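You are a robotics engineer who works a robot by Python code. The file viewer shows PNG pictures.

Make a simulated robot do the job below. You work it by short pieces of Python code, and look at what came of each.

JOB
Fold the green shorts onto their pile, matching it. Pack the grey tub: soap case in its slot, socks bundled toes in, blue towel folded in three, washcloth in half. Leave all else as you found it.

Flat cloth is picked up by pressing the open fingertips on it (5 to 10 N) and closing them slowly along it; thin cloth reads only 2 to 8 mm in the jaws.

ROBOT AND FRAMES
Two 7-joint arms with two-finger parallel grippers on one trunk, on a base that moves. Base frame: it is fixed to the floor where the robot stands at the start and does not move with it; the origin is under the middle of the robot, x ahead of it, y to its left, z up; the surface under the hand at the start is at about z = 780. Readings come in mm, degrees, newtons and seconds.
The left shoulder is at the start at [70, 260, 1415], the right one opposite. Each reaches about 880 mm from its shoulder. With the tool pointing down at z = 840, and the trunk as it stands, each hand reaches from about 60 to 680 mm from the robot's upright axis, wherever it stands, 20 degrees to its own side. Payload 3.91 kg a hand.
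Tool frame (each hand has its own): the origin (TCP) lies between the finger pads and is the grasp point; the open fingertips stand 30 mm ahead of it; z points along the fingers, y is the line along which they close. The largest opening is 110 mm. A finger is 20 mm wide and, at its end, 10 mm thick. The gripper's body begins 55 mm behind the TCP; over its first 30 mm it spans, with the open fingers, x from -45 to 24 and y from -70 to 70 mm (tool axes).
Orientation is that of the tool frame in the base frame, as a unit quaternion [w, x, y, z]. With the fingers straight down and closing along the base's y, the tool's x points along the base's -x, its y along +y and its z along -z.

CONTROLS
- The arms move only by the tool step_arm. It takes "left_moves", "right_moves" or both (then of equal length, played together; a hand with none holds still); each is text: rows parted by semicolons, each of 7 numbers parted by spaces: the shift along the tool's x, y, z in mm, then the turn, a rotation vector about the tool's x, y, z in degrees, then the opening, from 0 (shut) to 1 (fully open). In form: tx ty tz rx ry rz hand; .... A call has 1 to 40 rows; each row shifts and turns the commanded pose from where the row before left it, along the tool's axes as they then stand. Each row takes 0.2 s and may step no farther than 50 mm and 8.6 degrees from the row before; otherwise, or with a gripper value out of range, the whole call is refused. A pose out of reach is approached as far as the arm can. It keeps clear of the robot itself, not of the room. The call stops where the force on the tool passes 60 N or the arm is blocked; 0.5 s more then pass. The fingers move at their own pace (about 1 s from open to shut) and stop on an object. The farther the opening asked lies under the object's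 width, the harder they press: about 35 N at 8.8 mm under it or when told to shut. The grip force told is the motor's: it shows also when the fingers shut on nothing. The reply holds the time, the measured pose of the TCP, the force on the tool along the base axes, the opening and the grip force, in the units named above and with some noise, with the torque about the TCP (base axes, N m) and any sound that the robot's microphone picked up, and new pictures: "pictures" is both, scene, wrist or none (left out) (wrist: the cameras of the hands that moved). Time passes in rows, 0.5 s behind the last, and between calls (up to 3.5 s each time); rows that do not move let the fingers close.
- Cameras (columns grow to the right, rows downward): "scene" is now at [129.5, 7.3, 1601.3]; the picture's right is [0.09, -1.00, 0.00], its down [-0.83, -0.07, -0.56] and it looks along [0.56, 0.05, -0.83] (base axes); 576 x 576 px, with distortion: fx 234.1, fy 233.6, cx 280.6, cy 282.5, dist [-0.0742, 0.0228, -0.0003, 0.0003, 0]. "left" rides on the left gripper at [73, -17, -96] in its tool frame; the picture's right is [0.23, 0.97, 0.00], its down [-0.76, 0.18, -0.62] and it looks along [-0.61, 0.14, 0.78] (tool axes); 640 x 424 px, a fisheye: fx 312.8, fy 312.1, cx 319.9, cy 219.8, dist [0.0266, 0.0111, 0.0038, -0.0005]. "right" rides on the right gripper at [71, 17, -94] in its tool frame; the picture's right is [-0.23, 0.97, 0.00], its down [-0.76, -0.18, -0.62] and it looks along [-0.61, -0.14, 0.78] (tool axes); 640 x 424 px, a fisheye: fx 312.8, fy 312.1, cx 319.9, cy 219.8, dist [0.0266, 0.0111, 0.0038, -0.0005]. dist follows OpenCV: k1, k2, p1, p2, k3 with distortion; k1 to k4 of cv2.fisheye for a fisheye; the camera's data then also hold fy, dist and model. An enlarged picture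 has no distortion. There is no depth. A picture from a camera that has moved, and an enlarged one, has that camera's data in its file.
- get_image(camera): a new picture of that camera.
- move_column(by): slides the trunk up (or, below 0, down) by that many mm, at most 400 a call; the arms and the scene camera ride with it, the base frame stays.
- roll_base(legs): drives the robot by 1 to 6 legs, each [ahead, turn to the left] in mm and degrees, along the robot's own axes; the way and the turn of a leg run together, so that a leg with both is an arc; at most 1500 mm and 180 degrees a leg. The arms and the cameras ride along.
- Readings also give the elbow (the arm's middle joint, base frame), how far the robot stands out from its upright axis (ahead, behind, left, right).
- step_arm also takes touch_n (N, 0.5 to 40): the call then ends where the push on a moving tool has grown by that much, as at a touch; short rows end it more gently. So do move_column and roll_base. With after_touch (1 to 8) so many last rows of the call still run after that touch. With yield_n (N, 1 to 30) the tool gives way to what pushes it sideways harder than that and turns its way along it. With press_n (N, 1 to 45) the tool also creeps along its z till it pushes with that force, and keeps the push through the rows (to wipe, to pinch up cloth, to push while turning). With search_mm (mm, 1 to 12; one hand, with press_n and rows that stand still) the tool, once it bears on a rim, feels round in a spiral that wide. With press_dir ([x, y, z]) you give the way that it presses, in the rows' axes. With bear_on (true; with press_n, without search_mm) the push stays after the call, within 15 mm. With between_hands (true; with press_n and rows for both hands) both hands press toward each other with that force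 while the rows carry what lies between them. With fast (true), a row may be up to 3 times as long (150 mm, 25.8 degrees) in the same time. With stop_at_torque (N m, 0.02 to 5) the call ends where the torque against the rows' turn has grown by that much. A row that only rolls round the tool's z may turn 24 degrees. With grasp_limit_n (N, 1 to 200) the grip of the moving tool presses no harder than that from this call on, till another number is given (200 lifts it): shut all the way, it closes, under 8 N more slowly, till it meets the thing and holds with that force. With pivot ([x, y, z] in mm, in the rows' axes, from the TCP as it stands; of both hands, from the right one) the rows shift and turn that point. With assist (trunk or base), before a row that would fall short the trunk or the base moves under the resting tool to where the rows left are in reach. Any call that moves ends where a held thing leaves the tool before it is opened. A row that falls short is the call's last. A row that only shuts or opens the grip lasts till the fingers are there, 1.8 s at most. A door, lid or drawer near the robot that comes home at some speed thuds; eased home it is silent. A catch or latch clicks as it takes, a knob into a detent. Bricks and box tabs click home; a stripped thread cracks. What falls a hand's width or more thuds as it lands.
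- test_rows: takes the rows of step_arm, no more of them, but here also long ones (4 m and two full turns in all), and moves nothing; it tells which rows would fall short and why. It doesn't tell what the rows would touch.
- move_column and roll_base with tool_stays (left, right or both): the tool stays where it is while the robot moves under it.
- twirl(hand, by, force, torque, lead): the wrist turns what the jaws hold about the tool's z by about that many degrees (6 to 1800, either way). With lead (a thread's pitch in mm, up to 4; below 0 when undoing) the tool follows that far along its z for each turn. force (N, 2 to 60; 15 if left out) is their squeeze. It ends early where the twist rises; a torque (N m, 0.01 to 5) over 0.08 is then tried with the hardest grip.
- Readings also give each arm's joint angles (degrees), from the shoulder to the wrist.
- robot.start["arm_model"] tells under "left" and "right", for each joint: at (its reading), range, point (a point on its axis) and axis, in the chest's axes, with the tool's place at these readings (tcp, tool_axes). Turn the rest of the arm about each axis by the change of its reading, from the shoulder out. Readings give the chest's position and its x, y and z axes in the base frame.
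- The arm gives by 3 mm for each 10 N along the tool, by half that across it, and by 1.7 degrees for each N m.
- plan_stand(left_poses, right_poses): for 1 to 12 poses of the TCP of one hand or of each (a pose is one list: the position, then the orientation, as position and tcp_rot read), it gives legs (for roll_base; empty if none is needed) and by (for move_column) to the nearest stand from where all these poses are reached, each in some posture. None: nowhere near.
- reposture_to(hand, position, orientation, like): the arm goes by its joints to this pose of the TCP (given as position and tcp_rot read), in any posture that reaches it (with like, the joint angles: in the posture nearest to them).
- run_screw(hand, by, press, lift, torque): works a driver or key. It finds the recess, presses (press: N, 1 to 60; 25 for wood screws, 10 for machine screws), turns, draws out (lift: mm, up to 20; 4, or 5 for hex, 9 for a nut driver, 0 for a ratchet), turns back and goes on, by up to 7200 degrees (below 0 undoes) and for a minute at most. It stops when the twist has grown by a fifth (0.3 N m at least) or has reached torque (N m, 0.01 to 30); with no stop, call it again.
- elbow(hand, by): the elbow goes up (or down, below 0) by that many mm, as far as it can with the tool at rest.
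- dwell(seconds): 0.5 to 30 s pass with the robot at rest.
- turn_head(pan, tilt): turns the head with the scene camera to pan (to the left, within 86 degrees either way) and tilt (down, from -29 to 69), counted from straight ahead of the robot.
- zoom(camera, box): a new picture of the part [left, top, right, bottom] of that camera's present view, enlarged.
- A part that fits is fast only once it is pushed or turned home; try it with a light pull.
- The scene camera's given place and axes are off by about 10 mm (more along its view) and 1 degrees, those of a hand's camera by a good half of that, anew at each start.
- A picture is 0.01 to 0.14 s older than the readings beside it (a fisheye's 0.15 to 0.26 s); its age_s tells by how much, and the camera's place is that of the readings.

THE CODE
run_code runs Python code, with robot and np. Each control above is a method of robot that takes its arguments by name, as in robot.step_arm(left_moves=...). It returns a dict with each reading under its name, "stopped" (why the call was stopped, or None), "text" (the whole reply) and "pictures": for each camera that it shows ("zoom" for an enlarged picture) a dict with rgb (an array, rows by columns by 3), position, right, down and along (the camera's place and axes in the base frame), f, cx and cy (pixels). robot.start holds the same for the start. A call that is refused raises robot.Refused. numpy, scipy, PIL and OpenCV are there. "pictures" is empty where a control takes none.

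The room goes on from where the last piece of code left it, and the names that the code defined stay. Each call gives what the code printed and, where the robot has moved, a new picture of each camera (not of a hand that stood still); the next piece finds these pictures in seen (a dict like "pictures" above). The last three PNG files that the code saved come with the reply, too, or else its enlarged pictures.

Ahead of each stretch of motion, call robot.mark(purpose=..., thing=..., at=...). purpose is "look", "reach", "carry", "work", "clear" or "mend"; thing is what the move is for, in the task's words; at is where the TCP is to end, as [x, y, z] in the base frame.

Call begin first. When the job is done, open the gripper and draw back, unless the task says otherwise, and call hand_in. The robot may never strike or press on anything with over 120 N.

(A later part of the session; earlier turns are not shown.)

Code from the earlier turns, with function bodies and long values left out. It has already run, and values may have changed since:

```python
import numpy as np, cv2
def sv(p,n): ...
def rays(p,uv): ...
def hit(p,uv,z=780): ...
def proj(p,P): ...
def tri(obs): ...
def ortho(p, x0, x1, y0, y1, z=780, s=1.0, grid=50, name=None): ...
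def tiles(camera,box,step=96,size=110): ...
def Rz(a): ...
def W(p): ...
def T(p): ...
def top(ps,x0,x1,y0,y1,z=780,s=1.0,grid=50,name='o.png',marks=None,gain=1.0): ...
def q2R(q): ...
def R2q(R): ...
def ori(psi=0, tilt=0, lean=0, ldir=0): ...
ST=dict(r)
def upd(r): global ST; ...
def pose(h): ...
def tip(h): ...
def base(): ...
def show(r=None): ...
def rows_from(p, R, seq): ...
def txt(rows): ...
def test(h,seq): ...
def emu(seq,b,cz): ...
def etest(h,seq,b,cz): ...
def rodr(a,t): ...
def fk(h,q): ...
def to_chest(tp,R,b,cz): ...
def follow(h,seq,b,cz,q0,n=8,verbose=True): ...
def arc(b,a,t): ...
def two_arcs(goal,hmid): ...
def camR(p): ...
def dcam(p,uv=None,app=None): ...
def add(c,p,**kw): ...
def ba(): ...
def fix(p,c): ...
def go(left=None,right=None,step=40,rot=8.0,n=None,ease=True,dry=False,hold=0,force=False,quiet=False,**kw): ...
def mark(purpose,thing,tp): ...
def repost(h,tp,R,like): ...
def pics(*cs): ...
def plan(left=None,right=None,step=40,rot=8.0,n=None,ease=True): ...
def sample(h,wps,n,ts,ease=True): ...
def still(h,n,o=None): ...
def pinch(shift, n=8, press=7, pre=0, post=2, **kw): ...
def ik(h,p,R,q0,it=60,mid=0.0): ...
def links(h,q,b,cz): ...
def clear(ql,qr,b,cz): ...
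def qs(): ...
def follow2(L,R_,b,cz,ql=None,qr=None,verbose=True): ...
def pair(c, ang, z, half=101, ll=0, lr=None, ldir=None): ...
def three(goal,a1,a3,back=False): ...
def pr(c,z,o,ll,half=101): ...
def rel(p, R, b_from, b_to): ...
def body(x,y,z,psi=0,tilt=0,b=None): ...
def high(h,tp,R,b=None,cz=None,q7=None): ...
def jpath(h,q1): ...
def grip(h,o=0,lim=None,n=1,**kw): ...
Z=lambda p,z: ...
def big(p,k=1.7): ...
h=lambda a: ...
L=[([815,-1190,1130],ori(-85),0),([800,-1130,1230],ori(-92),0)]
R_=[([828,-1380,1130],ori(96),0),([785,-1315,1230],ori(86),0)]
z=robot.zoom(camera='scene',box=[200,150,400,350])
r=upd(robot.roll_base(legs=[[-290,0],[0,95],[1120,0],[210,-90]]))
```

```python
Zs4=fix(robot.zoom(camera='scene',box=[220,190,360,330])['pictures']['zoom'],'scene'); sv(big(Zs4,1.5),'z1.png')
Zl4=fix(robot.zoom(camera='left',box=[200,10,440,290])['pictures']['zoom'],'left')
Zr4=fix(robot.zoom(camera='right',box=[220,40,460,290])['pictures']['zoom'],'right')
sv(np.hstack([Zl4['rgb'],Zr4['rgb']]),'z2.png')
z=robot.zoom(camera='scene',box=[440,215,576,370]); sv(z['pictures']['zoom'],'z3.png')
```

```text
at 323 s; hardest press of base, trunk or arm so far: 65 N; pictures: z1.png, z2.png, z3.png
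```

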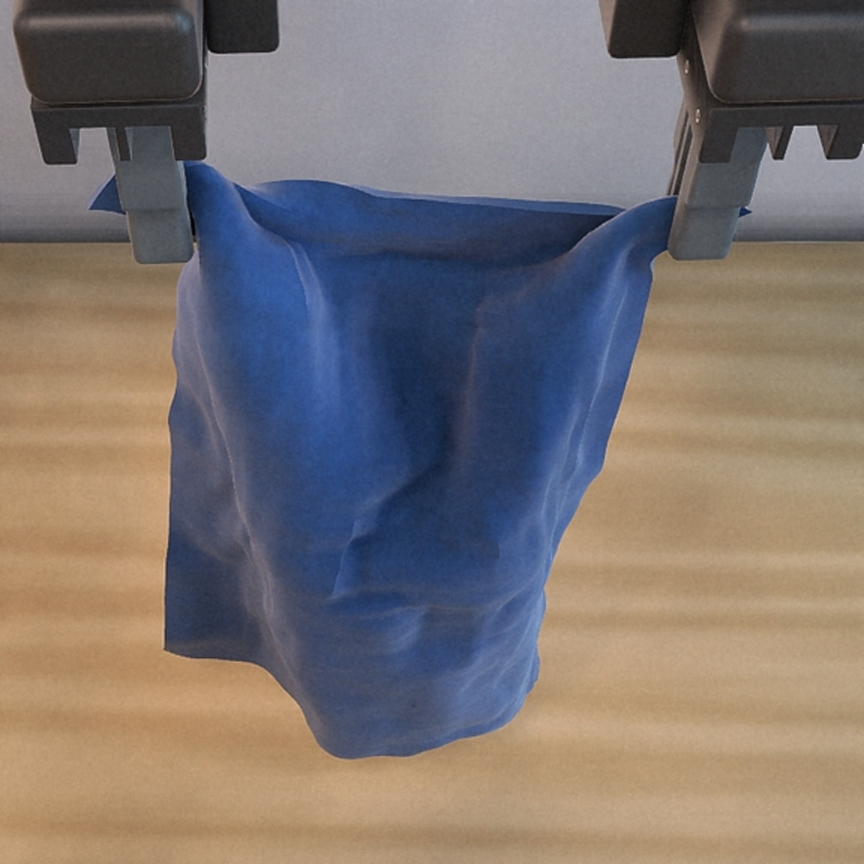

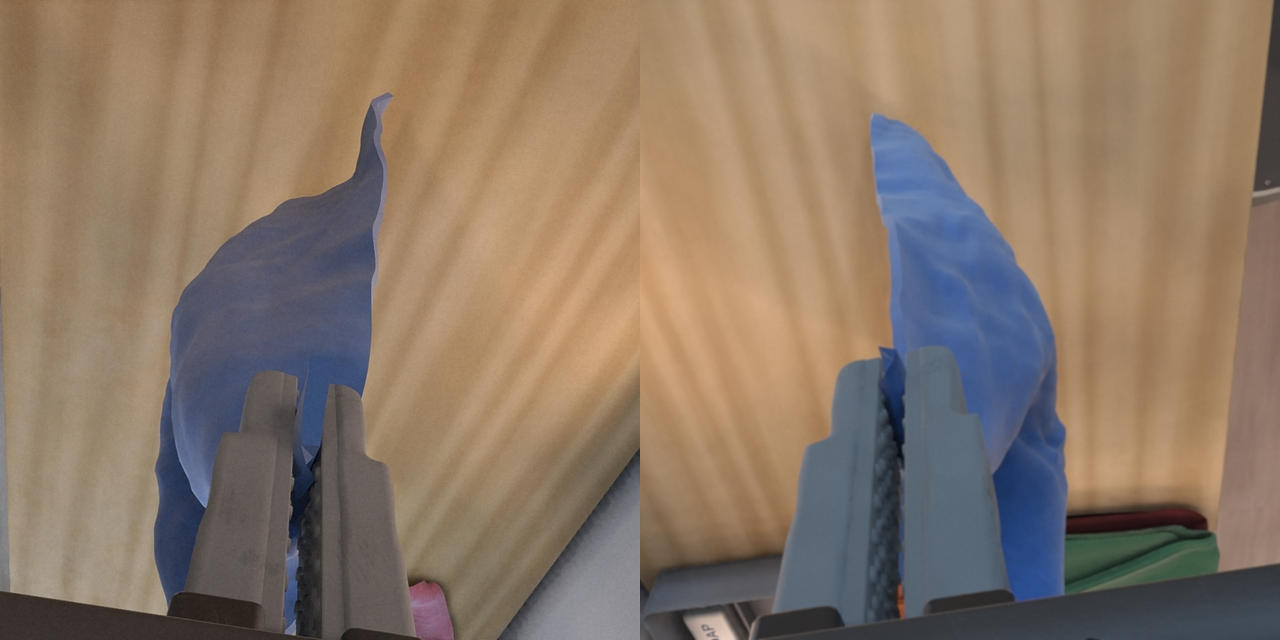

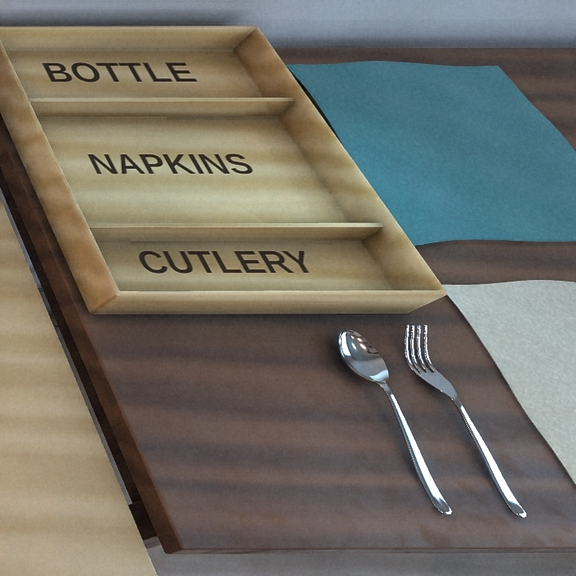

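```python
mark('work','blue towel',[644,260,1230])
r=go(left=[([644,280,1230],ori(-90))],right=[([644,-53,1230],ori(90))],n=18,ease=False,touch_n=2)
print(np.linalg.norm(tip('left')-tip('right')))
Zs4=fix(robot.zoom(camera='scene',box=[200,180,380,360])['pictures']['zoom'],'scene'); sv(big(Zs4,1.5),'z1.png')
Zl4=fix(robot.zoom(camera='left',box=[180,0,460,280])['pictures']['zoom'],'left')
Zr4=fix(robot.zoom(camera='right',box=[180,0,460,280])['pictures']['zoom'],'right')
sv(np.hstack([Zl4['rgb'],Zr4['rgb']]),'z2.png')
```

```text
STOPPED: stopped in row 3 (right hand): the force on the tool changed by as much as was asked; the commanded pose now lies on the row's line, as far along as the tool got
left tip [ 643.7  214.1 1229.4] z [-0.    0.01 -1.  ] face -88 open 4.1 gf 34.5 F [ 0.2 -1.8 -0.3] elb [ 563.  432. 1589.] q [119, 10, -111, 104, -68, 24, 96]
right tip [ 644.5   14.2 1228.4] z [ 0.01 -0.01 -1.  ] face -269 open 4.2 gf 34.8 F [-0.2  2.1 -0.1] elb [ 552. -200. 1585.] q [119, 16, -112, 107, -70, 22, 89]
base [154.9 139.4  -0.6] chest z 1415.7 t 324.2
  > left joints allow a turn about the tool's z of: [280.0, -80.0]
  > right joints allow a turn about the tool's z of: [80.0, -270.0]
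  > hardest press of base, trunk or arm so far: 65 N
  > stops so far: 3
  > stopped in row 3 (right hand): the force on the tool changed by as much as was asked; the commanded pose now lies on the row's line, as far along as the tool got
199.88986176084336
at 325 s; hardest press of base, trunk or arm so far: 65 N; pictures: scene, right, left, z1.png, z2.png
```

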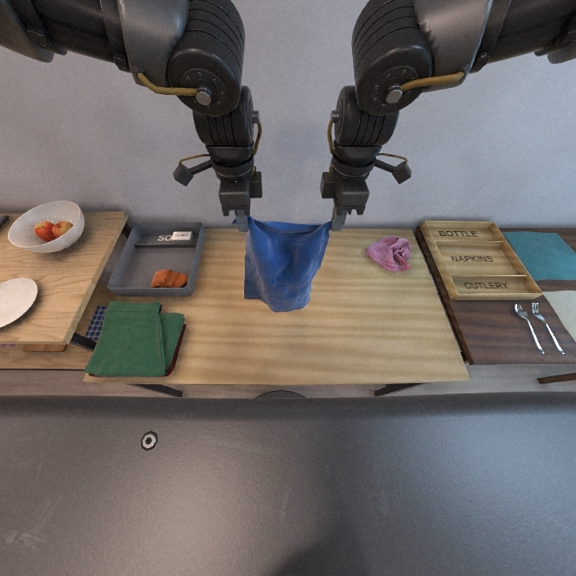

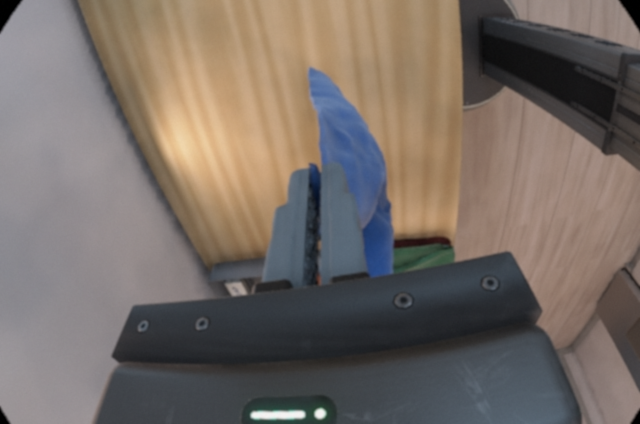

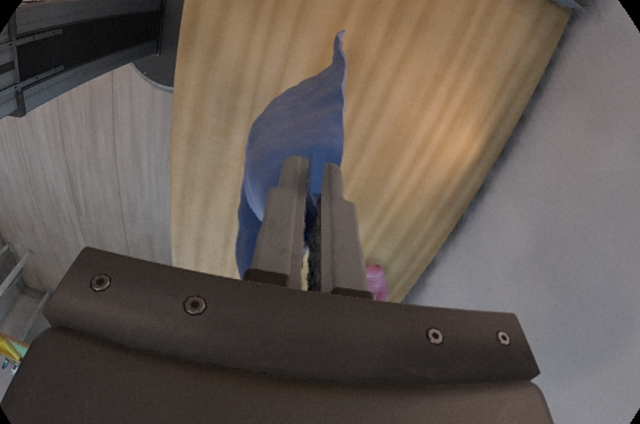

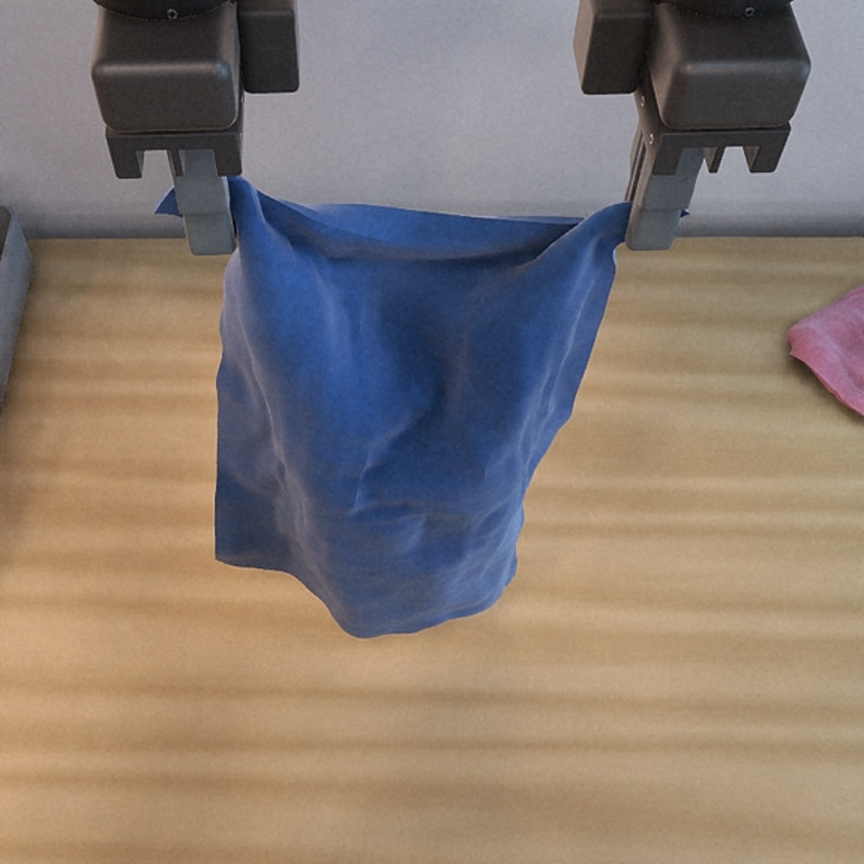

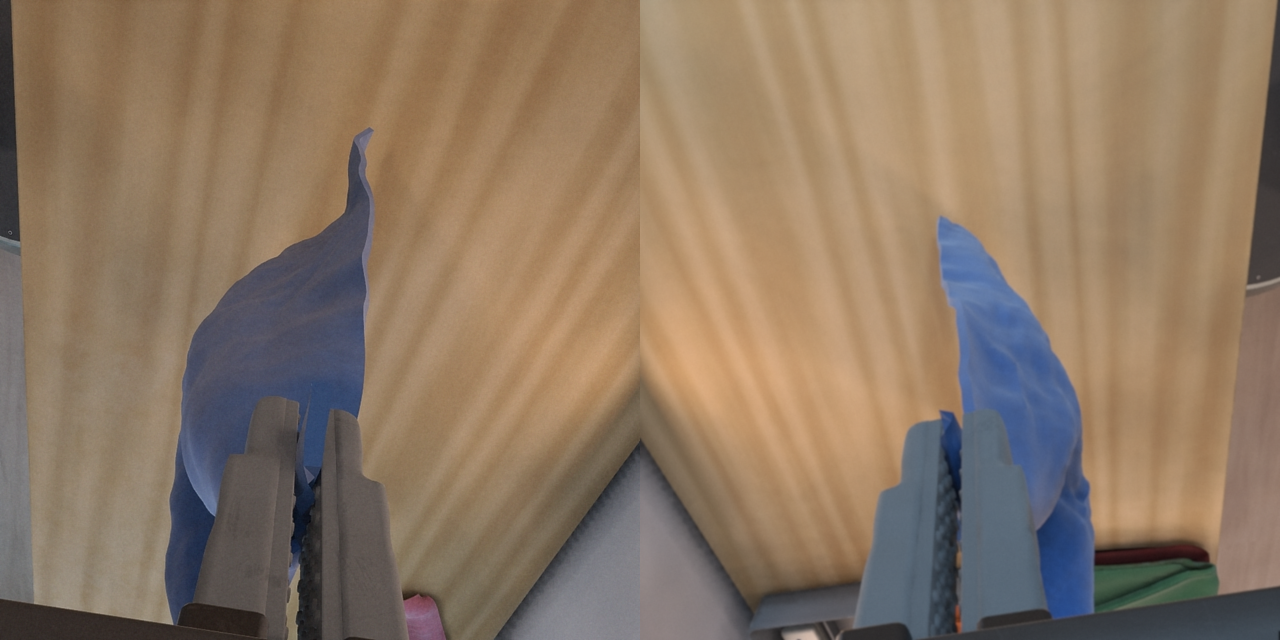

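```python
for n,o in [('bl',[(Zs4,(216/1.5,558/1.5)),(Zl4,(368,130))]),('br',[(Zs4,(517/1.5,577/1.5)),(Zr4,(301,217))])]:
    X,e=tri(o); print(n,T(X).round(),e)
def onplane(p,uv,u):
    d=T(rays(p,[uv])[0]); o=T(p['position']); return (o+d*(u-o[0])/d[0]).round()
print(onplane(Zs4,(154/1.5,212/1.5),644),onplane(Zs4,(689/1.5,214/1.5),644), onplane(Zs4,(365/1.5,637/1.5),590))
```

```text
bl [670. 263. 861.] [2.5, 2.5]
br [668.  29. 827.] [0.2, 0.2]
[ 644.  237. 1241.] [ 644.   -5. 1236.] [590. 148. 893.]
at 325 s; hardest press of base, trunk or arm so far: 65 N; pictures: none, as the robot has not moved
```

```python
def two(u,z,lean=0,vc=139,half=99,o=0,ld=0):
    return (np.array([u,vc+half,z],float),ori(-90,0,lean,ld),o),(np.array([u,vc-half,z],float),ori(90,0,lean,ld),o)
def go2(Pd,check=True,**kw):
    L=[p[0] for p in Pd]; R_=[p[1] for p in Pd]
    if check: follow2(L,R_,base(),ST['chest position'][2])
    return go(left=L,right=R_,**kw)
mark('work','blue towel',[450,238,805])
r=go2([two(860,1245,16),two(835,1160,16),two(640,945,18),two(520,850,22),two(450,806,25)],step=32,rot=5)
Tt=fix(tiles('scene',[210,240,370,390]),'scene')
top(Tt,400,950,-40,320,z=783,s=1.8,grid=20,name='o.png');
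```

```text
[ 860.  238. 1245.] [ 860.   40. 1245.] err 0 0 clear 174 [ 110    2 -113   56  -73   15   56] [ 109    0 -113   53  -73   16   54]
   [ 835.  238. 1160.] [ 835.   40. 1160.] err 0 0 clear 193 [ 102    7 -110   68  -70    4   63] [ 102    5 -110   66  -70    4   61]
   [640. 238. 945.] [640.  40. 945.] err 0 0 clear 198 [  76   14 -110  103  -69  -37   89] [  76   13 -110  102  -69  -36   87]
   [520. 238. 850.] [520.  40. 850.] err 0 0 clear 186 [  54   12 -111  106  -74  -63   96] [  54   12 -111  105  -74  -63   94]
   [450. 238. 806.] [450.  40. 806.] err 0 0 clear 198 [  40   15 -109  104  -63  -80   82] [  41   15 -110  104  -61  -79   79]
left tip [449.5 237.6 806.3] z [ 0.42  0.   -0.91] face -90 open 4.0 gf 34.3 F [ 0.5 -0.8  0.5] elb [ 512.  385. 1168.] q [52, 2, -130, 103, -72, -70, 115]
right tip [448.6  40.3 807.4] z [ 0.42  0.   -0.91] face 90 open 4.2 gf 34.8 F [0.2 0.9 0.2] elb [ 505. -119. 1164.] q [51, 3, -128, 103, -72, -70, 111]
base [154.9 139.4  -0.6] chest z 1416.2 t 332.2
  > left joints allow a turn about the tool's z of: [300.0, -280.0]
  > right joints allow a turn about the tool's z of: [280.0, -300.0]
  > hardest press of base, trunk or arm so far: 65 N
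  > stops so far: 3
at 332 s; hardest press of base, trunk or arm so far: 65 N; pictures: scene, right, left, o.png
```

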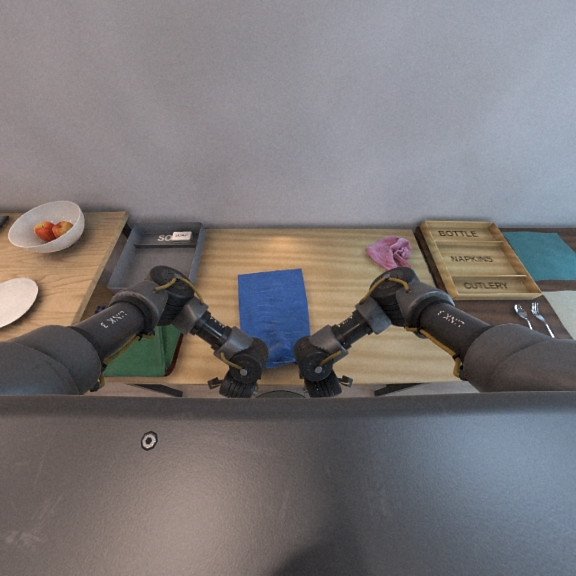

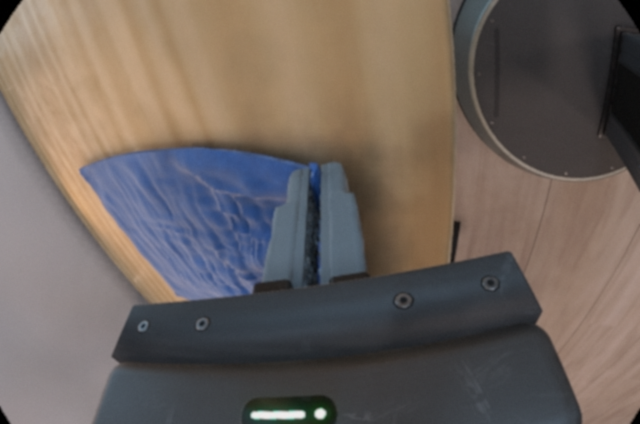

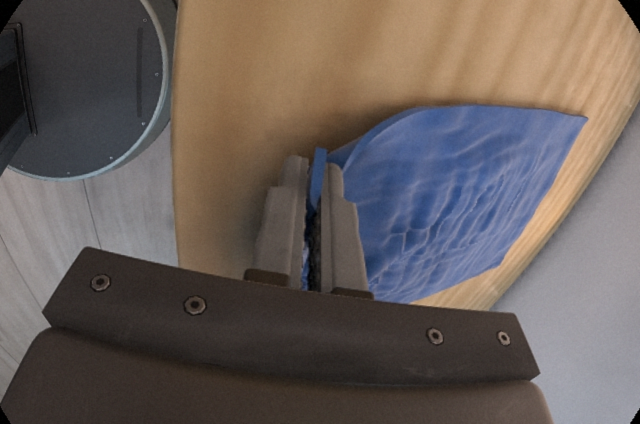

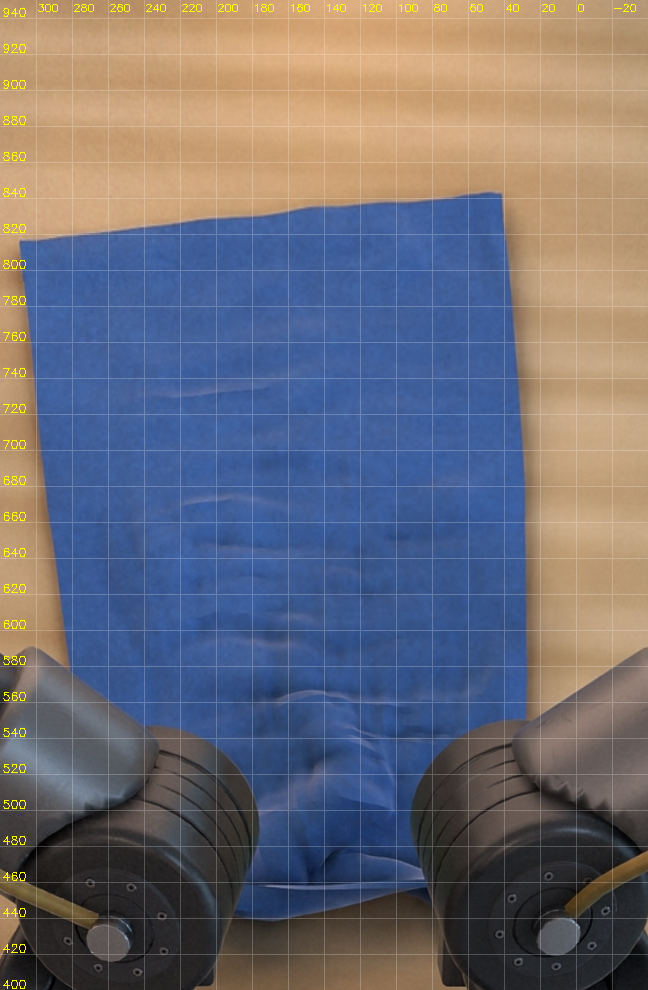

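```python
z=robot.zoom(camera='scene',box=[235,320,335,400]); sv(big(z['pictures']['zoom'],1.5),'z1.png')
a=robot.zoom(camera='left',box=[260,80,500,320])['pictures']['zoom']; b=robot.zoom(camera='right',box=[140,90,380,330])['pictures']['zoom']
sv(np.hstack([a['rgb'],b['rgb']]),'z2.png')
```

```text
at 332 s; hardest press of base, trunk or arm so far: 65 N; pictures: z1.png, z2.png
```

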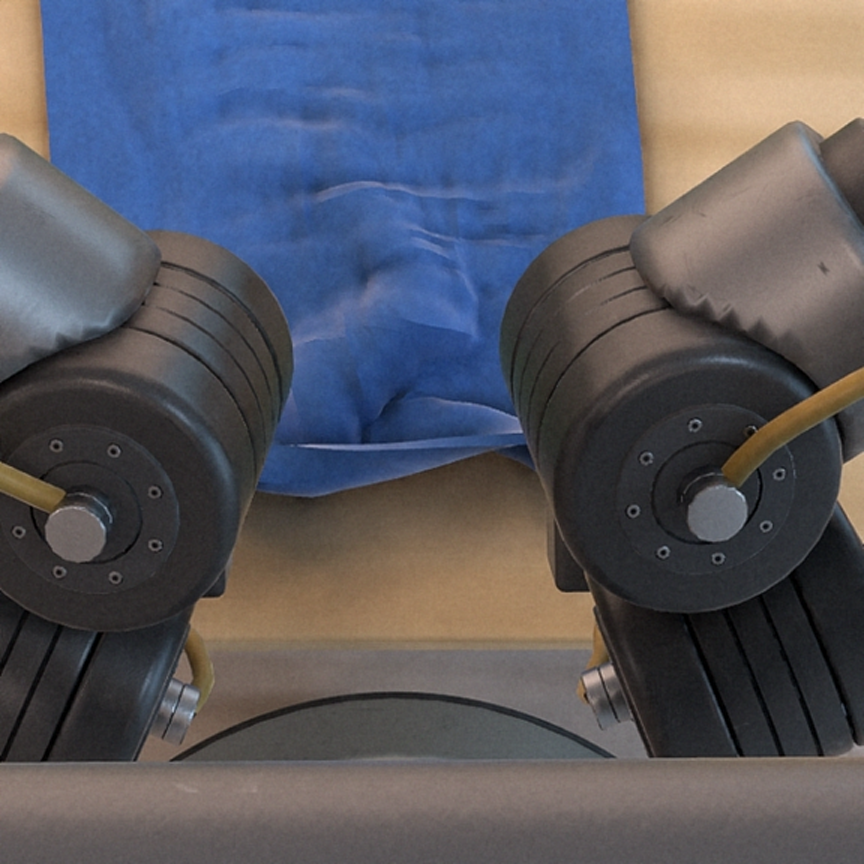

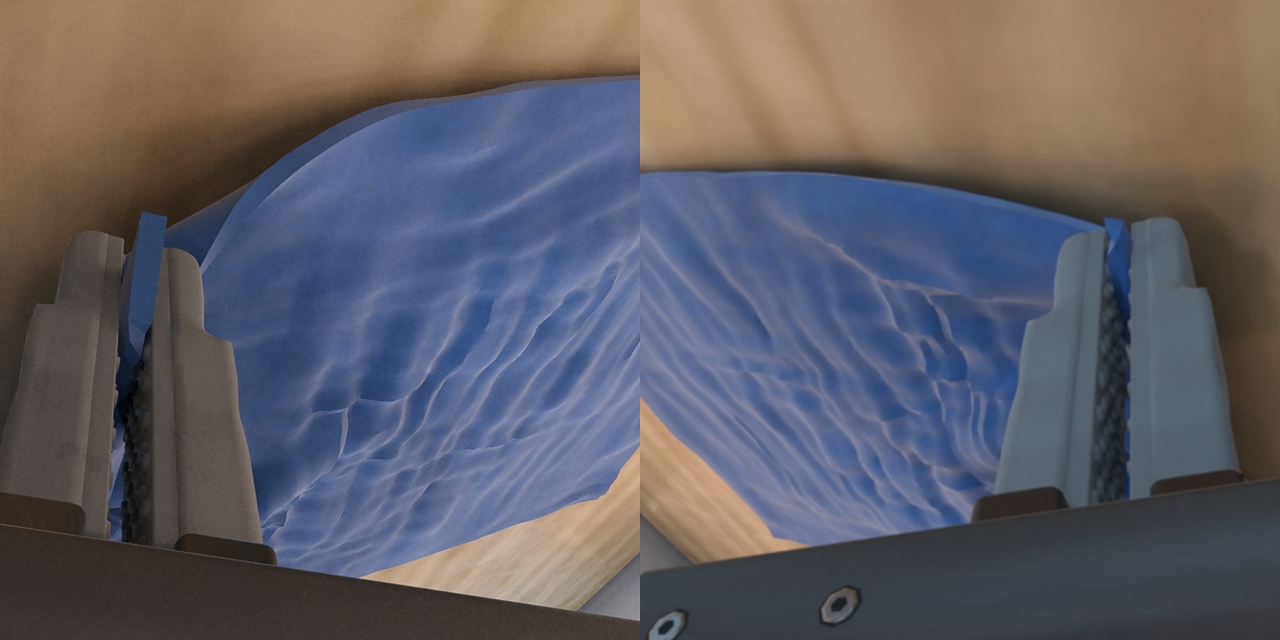

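```python
r=go2([two(446,794,28,half=100)],check=False,step=8,quiet=True)
r=go2([two(440,798,28,half=101,o=36)],check=False,n=3,quiet=True)
r=go2([two(405,797,24,half=106,o=40),two(410,840,12,half=125,o=50,vc=145),two(440,865,6,half=150,o=50,vc=145)],step=15,rot=5)
Tt=fix(tiles('scene',[210,240,370,400]),'scene')
top(Tt,380,880,-40,340,z=783,s=1.8,grid=20,name='o.png');
Lc,Rc=pics('left','right')
a=top([Lc],380,620,100,340,z=783,s=2.5,grid=20,name='o1.png');b=top([Rc],380,620,-40,200,z=783,s=2.5,grid=20,name='o2.png');
```

```text
[405. 245. 797.] [405.  33. 797.] err 0 0 clear 212 [  35   17 -111  106  -58  -84   78] [  36   16 -112  106  -56  -83   77]
   [410. 270. 840.] [410.  20. 840.] err 0 0 clear 250 [  5  29 -77 119  29 -89 -40] [  6  27 -77 117  27 -90 -39]
   [440. 295. 865.] [440.  -5. 865.] err 0 0 clear 300 [  18   27  -89  119   80 -102  -80] [  19   25  -90  117   79 -103  -79]
left tip [439.6 294.4 864.4] z [ 0.1  -0.   -0.99] face -90 open 50.2 gf 0.0 F [-0.1  0.2  0.5] elb [ 137.  409. 1047.] q [-18, 3, -15, 121, -28, -98, -47]
right tip [440.4  -4.6 864.8] z [ 0.1  -0.   -0.99] face -270 open 50.7 gf 0.2 F [-0.3 -0.  -0.4] elb [ 144.  -60. 1049.] q [-17, -9, -2, 118, -60, -101, -33]
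base [154.9 139.4  -0.6] chest z 1415.9 t 338.4
  > left joints allow a turn about the tool's z of: [130.0, -240.0]
  > right joints allow a turn about the tool's z of: [230.0, 0.0]
  > hardest press of base, trunk or arm so far: 65 N
  > stops so far: 3
at 338 s; hardest press of base, trunk or arm so far: 65 N; pictures: scene, right, left, o.png, o1.png, o2.png
```

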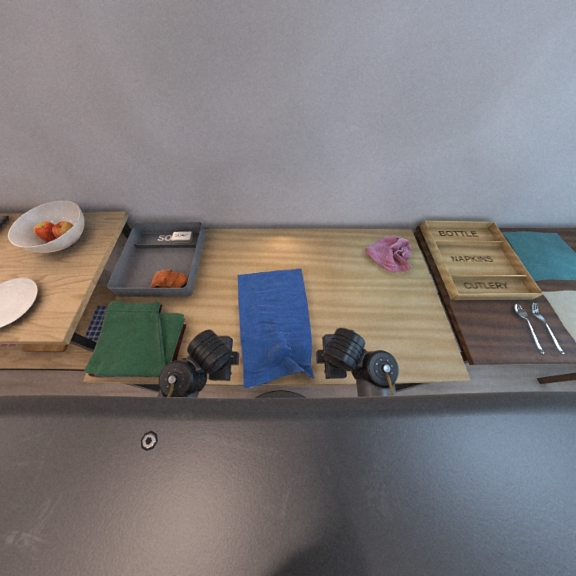

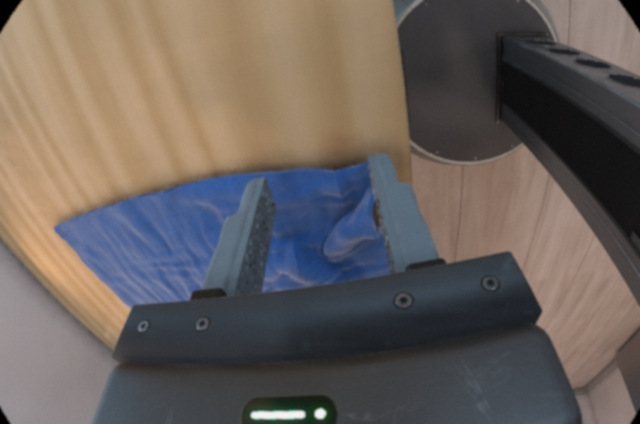

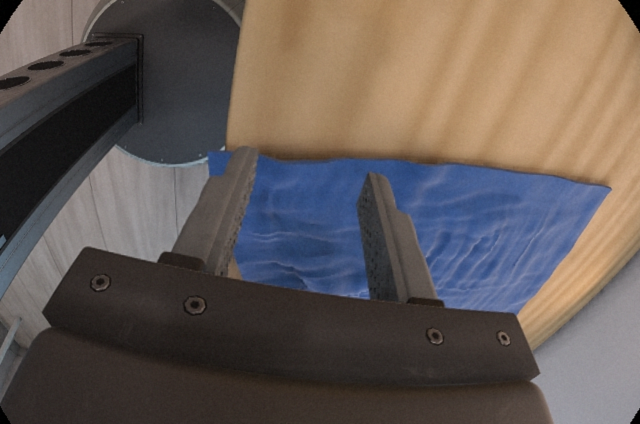

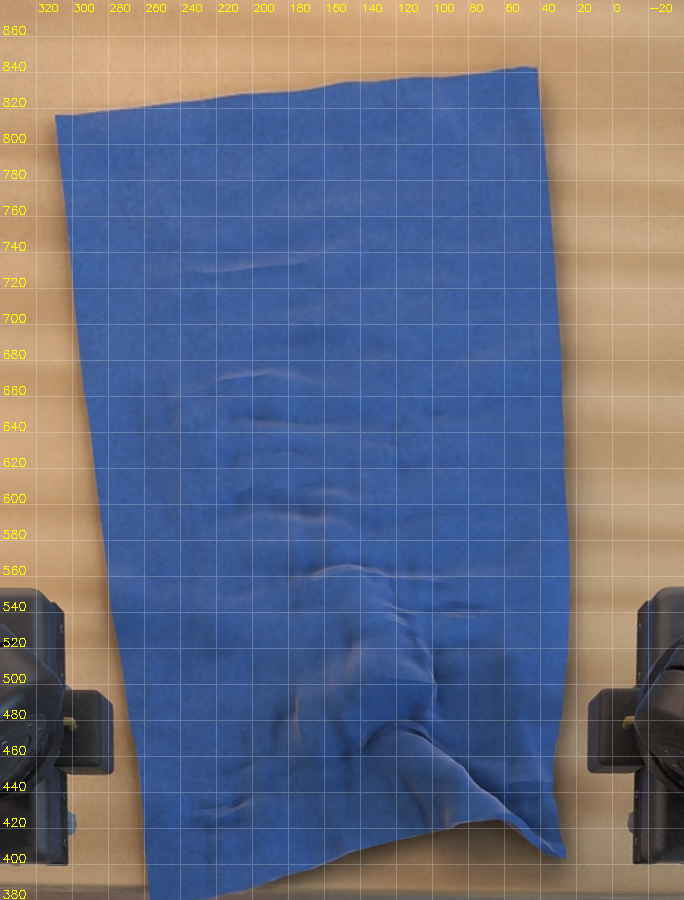

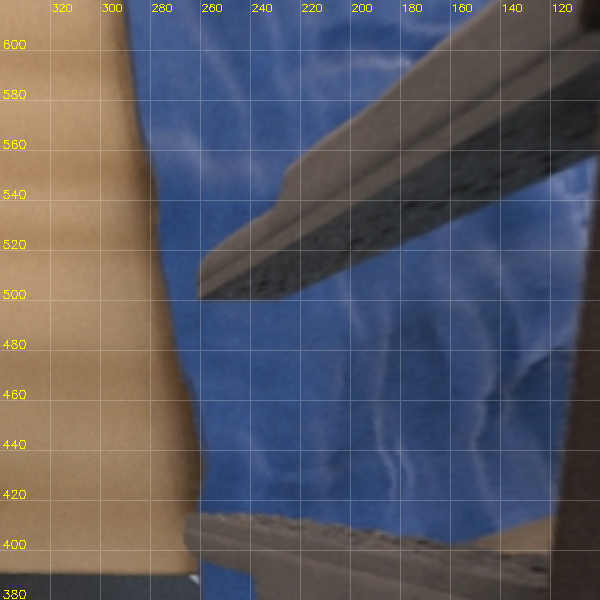

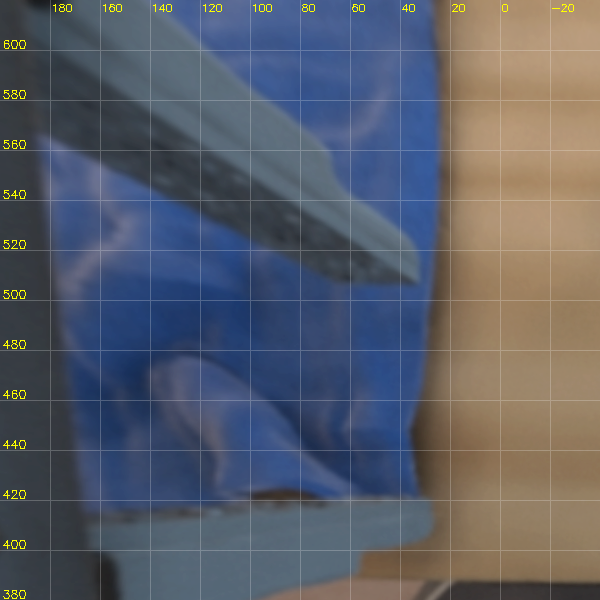

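```python
e_=np.array([0.993,0.117,0]); w_=np.array([-0.117,0.993,0])
pL=np.array([390,239,0.]); pR=np.array([420,48,0.])
RL=ori(-83.3,0,2,0); RR=ori(96.7,0,2,0)
ql,e1=high('left',Z(pL,850),RL); qr,e2=high('right',Z(pR,850),RR); print(ql.round(),e1,qr.round(),e2,clear(ql,qr,base(),1416))
jpath('left',ql); jpath('right',qr)
follow2([(Z(pL,783),RL,0),([690,275,800],ori(-83,0,20,186),0)],[(Z(pR,783),RR,0),([716,50,800],ori(97,0,20,186),0)],base(),1416,ql,qr)
follow2([(Z(pL,783),RL,0),([530,255,880],ori(-83,0,0,186),0),([690,275,800],ori(-83,0,10,186),0)],[(Z(pR,783),RR,0),([550,30,880],ori(97,0,0,186),0),([716,50,800],ori(97,0,10,186),0)],base(),1416)
for by in (200,): 
    pass
```

```text
[  54.    9. -117.  115.  -78.  -47.  117.] 0.0022826073454267513 [  56.    9. -114.  110.  -76.  -44.   96.] 0.0010386458353747502 161.1746526938861
     left 0.2 tip [504. 144. 931.] elbow [ 229.  407. 1036.]
     left 0.4 tip [474.  34. 976.] elbow [ 316.  406. 1047.]
     left 0.6 tip [403.   7. 962.] elbow [ 396.  409. 1076.]
     left 0.8 tip [360.  80. 900.] elbow [ 467.  415. 1122.]
     right 0.2 tip [527. 144. 945.] elbow [ 236.  -73. 1040.]
     right 0.4 tip [507. 254. 997.] elbow [ 324.  -87. 1052.]
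     right 0.6 tip [442. 282. 979.] elbow [ 403. -105. 1083.]
     right 0.8 tip [401. 210. 908.] elbow [ 472. -128. 1131.]
   [390. 239. 783.] [420.  48. 783.] err 0 0 clear 193 [  42   15 -109  101  -67  -53   90] [  45   13 -108   97  -65  -49   74]
   [690 275 800] [716  50 800] err 17 117 clear 205 [  65   -6 -145   27  -45   42   64] [  73  -14 -145   28  -44   35   63]
   [390. 239. 783.] [420.  48. 783.] err 0 0 clear 170 [ -8   9 -59 101  68 -86 -90] [  -5    5  -56   97   66  -87 -107]
   [530 255 880] [550  30 880] err 0 0 clear 212 [  17   13  -62  103   66 -113  -86] [  19   10  -61   98   68 -113 -105]
   [690 275 800] [716  50 800] err 0 0 clear 226 [ 30 -11  -9  47  25 -87 -94] [ 45 -12 -13  19  -9 -75 -71]
at 338 s; hardest press of base, trunk or arm so far: 65 N; pictures: none, as the robot has not moved
```

```python
mark('reach','blue towel',Z(pL,783))
L=[(Z(pL,825),RL,46),(Z(pL,792),RL,46)]; R_=[(Z(pR,825),RR,54),(Z(pR,792),RR,54)]
follow2(L,R_,base(),1416)
r=go(left=L,right=R_,step=20,quiet=True)
mark('work','blue towel',[418,14,783])
t=pose('right')[1].T@np.array([-2,-34,0])/6
r=upd(robot.step_arm(left_moves=txt(still('left',12)),right_moves=txt(still('right',5)+[list(t)+[0,0,0,54/110]]*6+still('right',1)),press_n=5)); show(r)
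Tt=fix(tiles('scene',[210,240,370,400]),'scene')
top(Tt,340,880,-60,340,z=783,s=1.6,grid=20,name='o.png');
Lc,Rc=pics('left','right')
b=top([Rc],360,560,-60,140,z=783,s=3,grid=20,name='o2.png');
```

```text
[390. 239. 825.] [420.  48. 825.] err 0 0 clear 192 [ 10  18 -87 109  78 -99 -73] [  11   14  -81  105   79 -101  -95]
   [390. 239. 792.] [420.  48. 792.] err 0 0 clear 168 [ -4  11 -66 102  74 -89 -90] [  -2    7  -62   98   73  -90 -108]
left tip [390.9 240.  782.3] z [ 0.05  0.   -1.  ] face -83 open 47.2 gf 0.5 F [0.1 0.2 4.1] elb [ 186.  469. 1045.] q [-10, 14, -41, 105, -28, -86, -12]
right tip [418.5  14.9 781.9] z [ 0.04  0.   -1.  ] face -263 open 53.7 gf 0.5 F [0.4 1.2 4.7] elb [ 203. -171. 1040.] q [-7, 10, -28, 100, -61, -85, -7]
base [154.9 139.4  -0.6] chest z 1415.9 t 343.2
  > left joints allow a turn about the tool's z of: [280.0, -280.0]
  > right joints allow a turn about the tool's z of: [320.0, -260.0]
  > hardest press of base, trunk or arm so far: 65 N
  > stops so far: 3
at 343 s; hardest press of base, trunk or arm so far: 65 N; pictures: scene, right, left, o.png, o2.png
```

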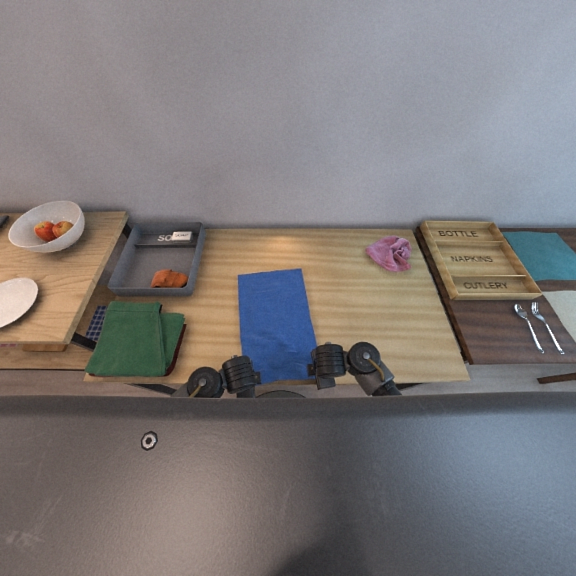

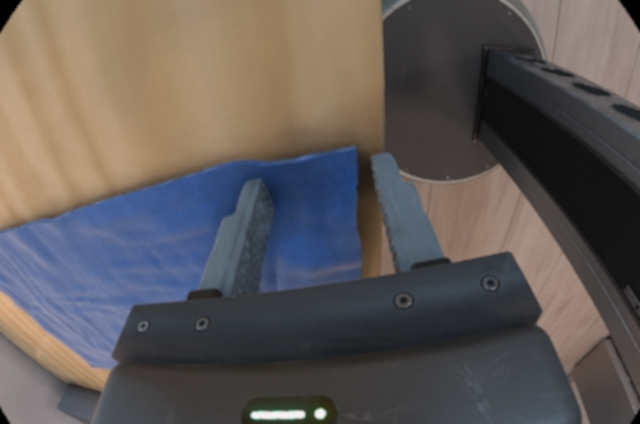

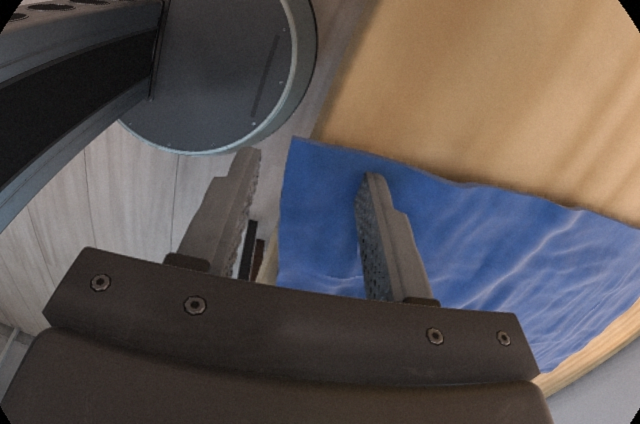

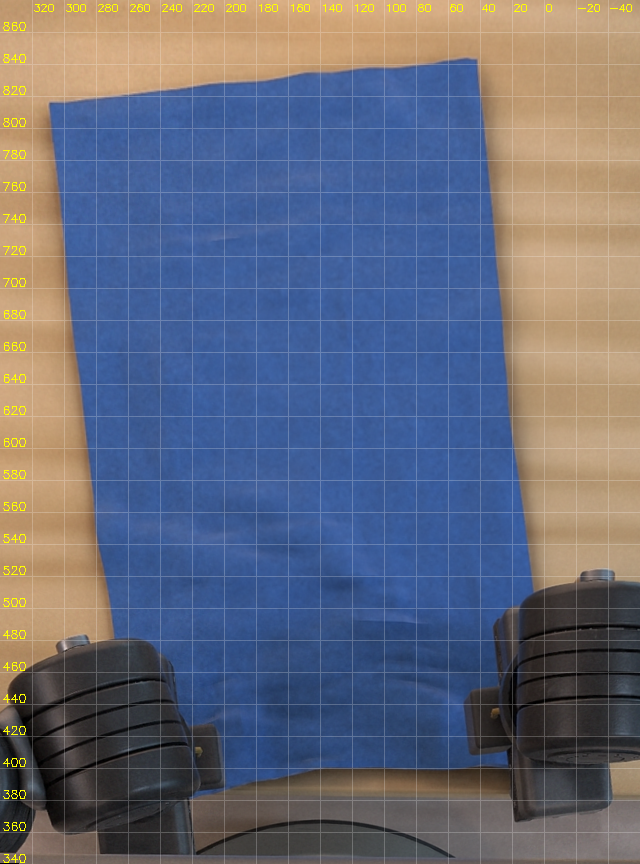

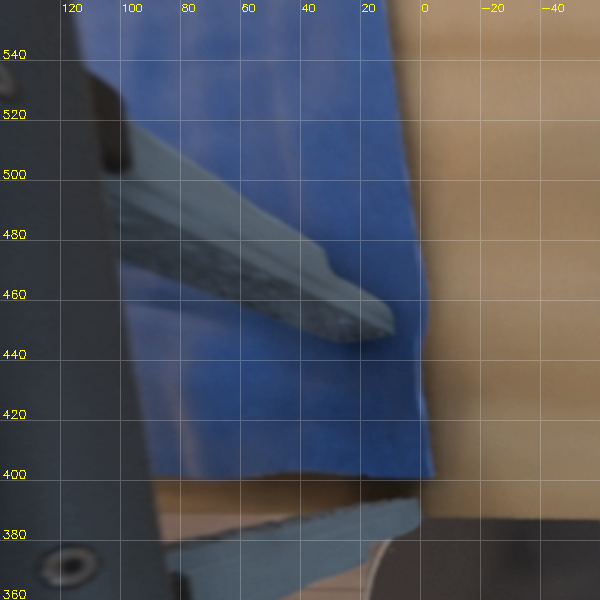

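```python
r=pinch({'left':20*e_,'right':23*e_},n=8,pre=2,press=7)
oL=np.array([376,238,0.]); oR=np.array([401,13,0.])
mark('work','blue towel',Z(oL+242*e_,795))
def LR(sl,sr,z,lean,o=0):
    return (Z(oL+sl*e_,z),ori(-83.3,0,lean,6.7),o),(Z(oR+sr*e_,z),ori(96.7,0,lean,6.7),o)
r=go2([LR(62,66,835,2),LR(146,146,875,0),LR(215,212,840,-6),LR(243,238,797,-12)],step=22,rot=5)
Tt=fix(tiles('scene',[210,240,370,400]),'scene')
top(Tt,440,880,-60,340,z=787,s=1.6,grid=20,name='o.png');
```

```text
left tip [409.  242.  782.9] z [ 0.04  0.   -1.  ] face -83 open 6.9 gf 4.0 F [-1.4 -0.3  6.7] elb [ 188.  454. 1042.] q [-10, 11, -36, 103, -30, -86, -15]
right tip [439.8  16.8 782.8] z [ 0.04  0.   -1.  ] face -263 open 5.8 gf 25.3 F [-2.5  0.1  7.1] elb [ 216. -155. 1038.] q [-5, 7, -24, 98, -63, -86, -9]
base [154.9 139.4  -0.6] chest z 1415.9 t 345.9
  > left joints allow a turn about the tool's z of: [210.0, -290.0]
  > right joints allow a turn about the tool's z of: [320.0, -260.0]
  > hardest press of base, trunk or arm so far: 65 N
  > stops so far: 3
   [438. 245. 835.] [467.  21. 835.] err 0 0 clear 213 [  13   17  -81  107   80 -103  -82] [  12   14  -73  103   82 -104 -106]
   [521. 255. 875.] [546.  30. 875.] err 0 0 clear 209 [  17   14  -66  104   71 -113  -87] [  19   10  -63   97   72 -113 -106]
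   [589. 263. 840.] [612.  38. 840.] err 0 0 clear 139 [  21    1  -47   75   82 -111 -120] [  23   -6  -42   67   76 -105 -133]
   [617. 266. 797.] [637.  41. 797.] err 0 0 clear 171 [  21  -10  -20   59   52  -95 -113] [  25  -13  -20   52   36  -92 -109]
left tip [619.1 267.  794.5] z [-0.21 -0.02 -0.98] face -83 open 3.6 gf 34.9 F [-0.  -0.2  0.5] elb [ 375.  347. 1071.] q [19, -7, -5, 64, -26, -96, -50]
right tip [638.7  40.3 794.7] z [-0.21 -0.03 -0.98] face -263 open 5.7 gf 25.2 F [-0.3 -0.   0.1] elb [ 406.  -58. 1091.] q [25, -9, -13, 54, -20, -92, -62]
base [154.9 139.4  -0.6] chest z 1415.9 t 350.3
  > left joints allow a turn about the tool's z of: [250.0, -120.0]
  > right joints allow a turn about the tool's z of: [50.0, -230.0]
  > hardest press of base, trunk or arm so far: 65 N
  > stops so far: 3
at 350 s; hardest press of base, trunk or arm so far: 65 N; pictures: scene, right, left, o.png
```

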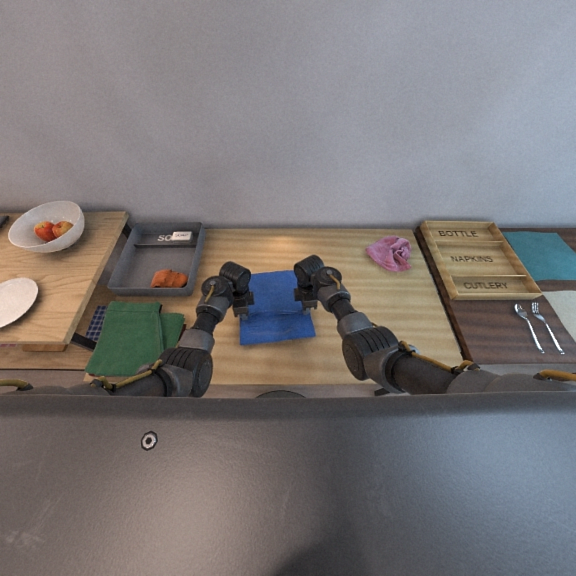

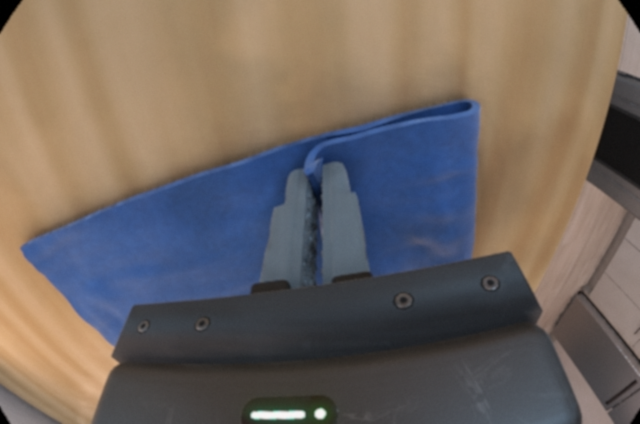

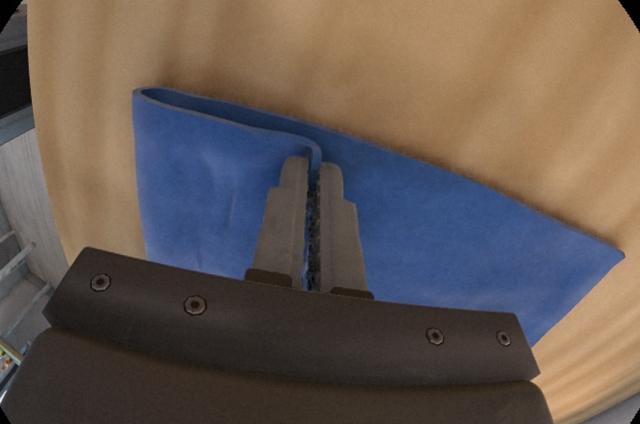

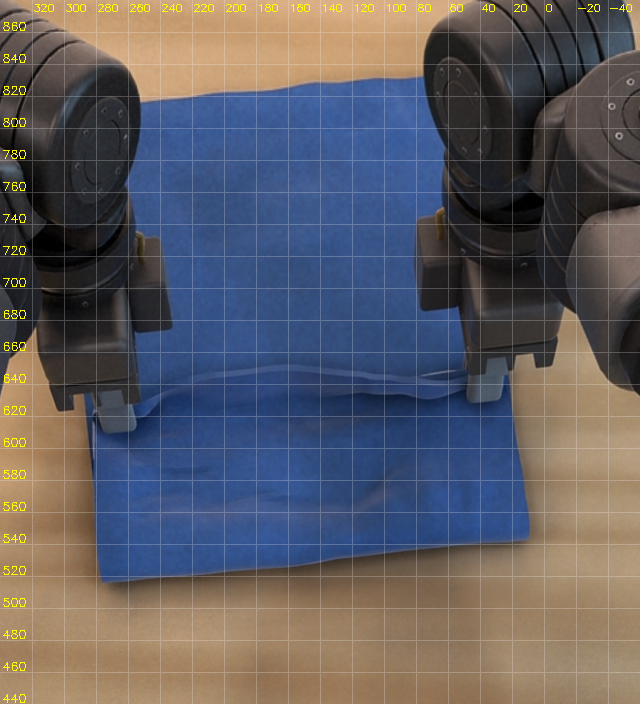

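```python
r=go2([LR(257,252,797,-12,34)],check=False,n=3,quiet=True)
r=go2([LR(290,285,796,-4,40),LR(315,315,850,6,46)],step=15,rot=5,quiet=True)
mark('reach','blue towel',[798,287,783])
r=upd(robot.roll_base(legs=[[95,0]])); show(r)
Tt=fix(tiles('scene',[210,260,370,400]),'scene')
top(Tt,440,880,-60,340,z=785,s=1.6,grid=20,name='o.png');
Lc,Rc=pics('left','right')
a=top([Lc],600,880,160,360,z=783,s=2.5,grid=20,name='o1.png');b=top([Rc],600,880,-40,160,z=783,s=2.5,grid=20,name='o2.png');
```

```text
[664. 272. 796.] [684.  46. 796.] err 0 0 clear 220 [ 21  -9 -15  61  31 -87 -96] [ 26 -11 -17  52  11 -84 -88]
   [689. 275. 850.] [714.  50. 850.] err 0 0 clear 195 [  20   -6  -24   74   47  -89 -105] [ 24 -10 -22  66  25 -86 -98]
left tip [781.8 274.8 851.7] z [ 0.11  0.02 -0.99] face -83 open 45.8 gf 0.0 F [-0.3 -0.   0.7] elb [ 472.  374. 1069.] q [19, -2, -13, 77, -24, -91, -45]
right tip [806.4  49.1 851.1] z [ 0.1   0.01 -0.99] face -263 open 46.2 gf 0.1 F [-0.5  0.3 -0.8] elb [ 503.  -75. 1090.] q [25, -6, -18, 66, -20, -86, -58]
base [248.3 138.1  -0.6] chest z 1415.9 t 355.6
  > hardest press of base, trunk or arm so far: 65 N
  > stops so far: 3
at 356 s; hardest press of base, trunk or arm so far: 65 N; pictures: scene, right, left, o.png, o1.png, o2.png
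```

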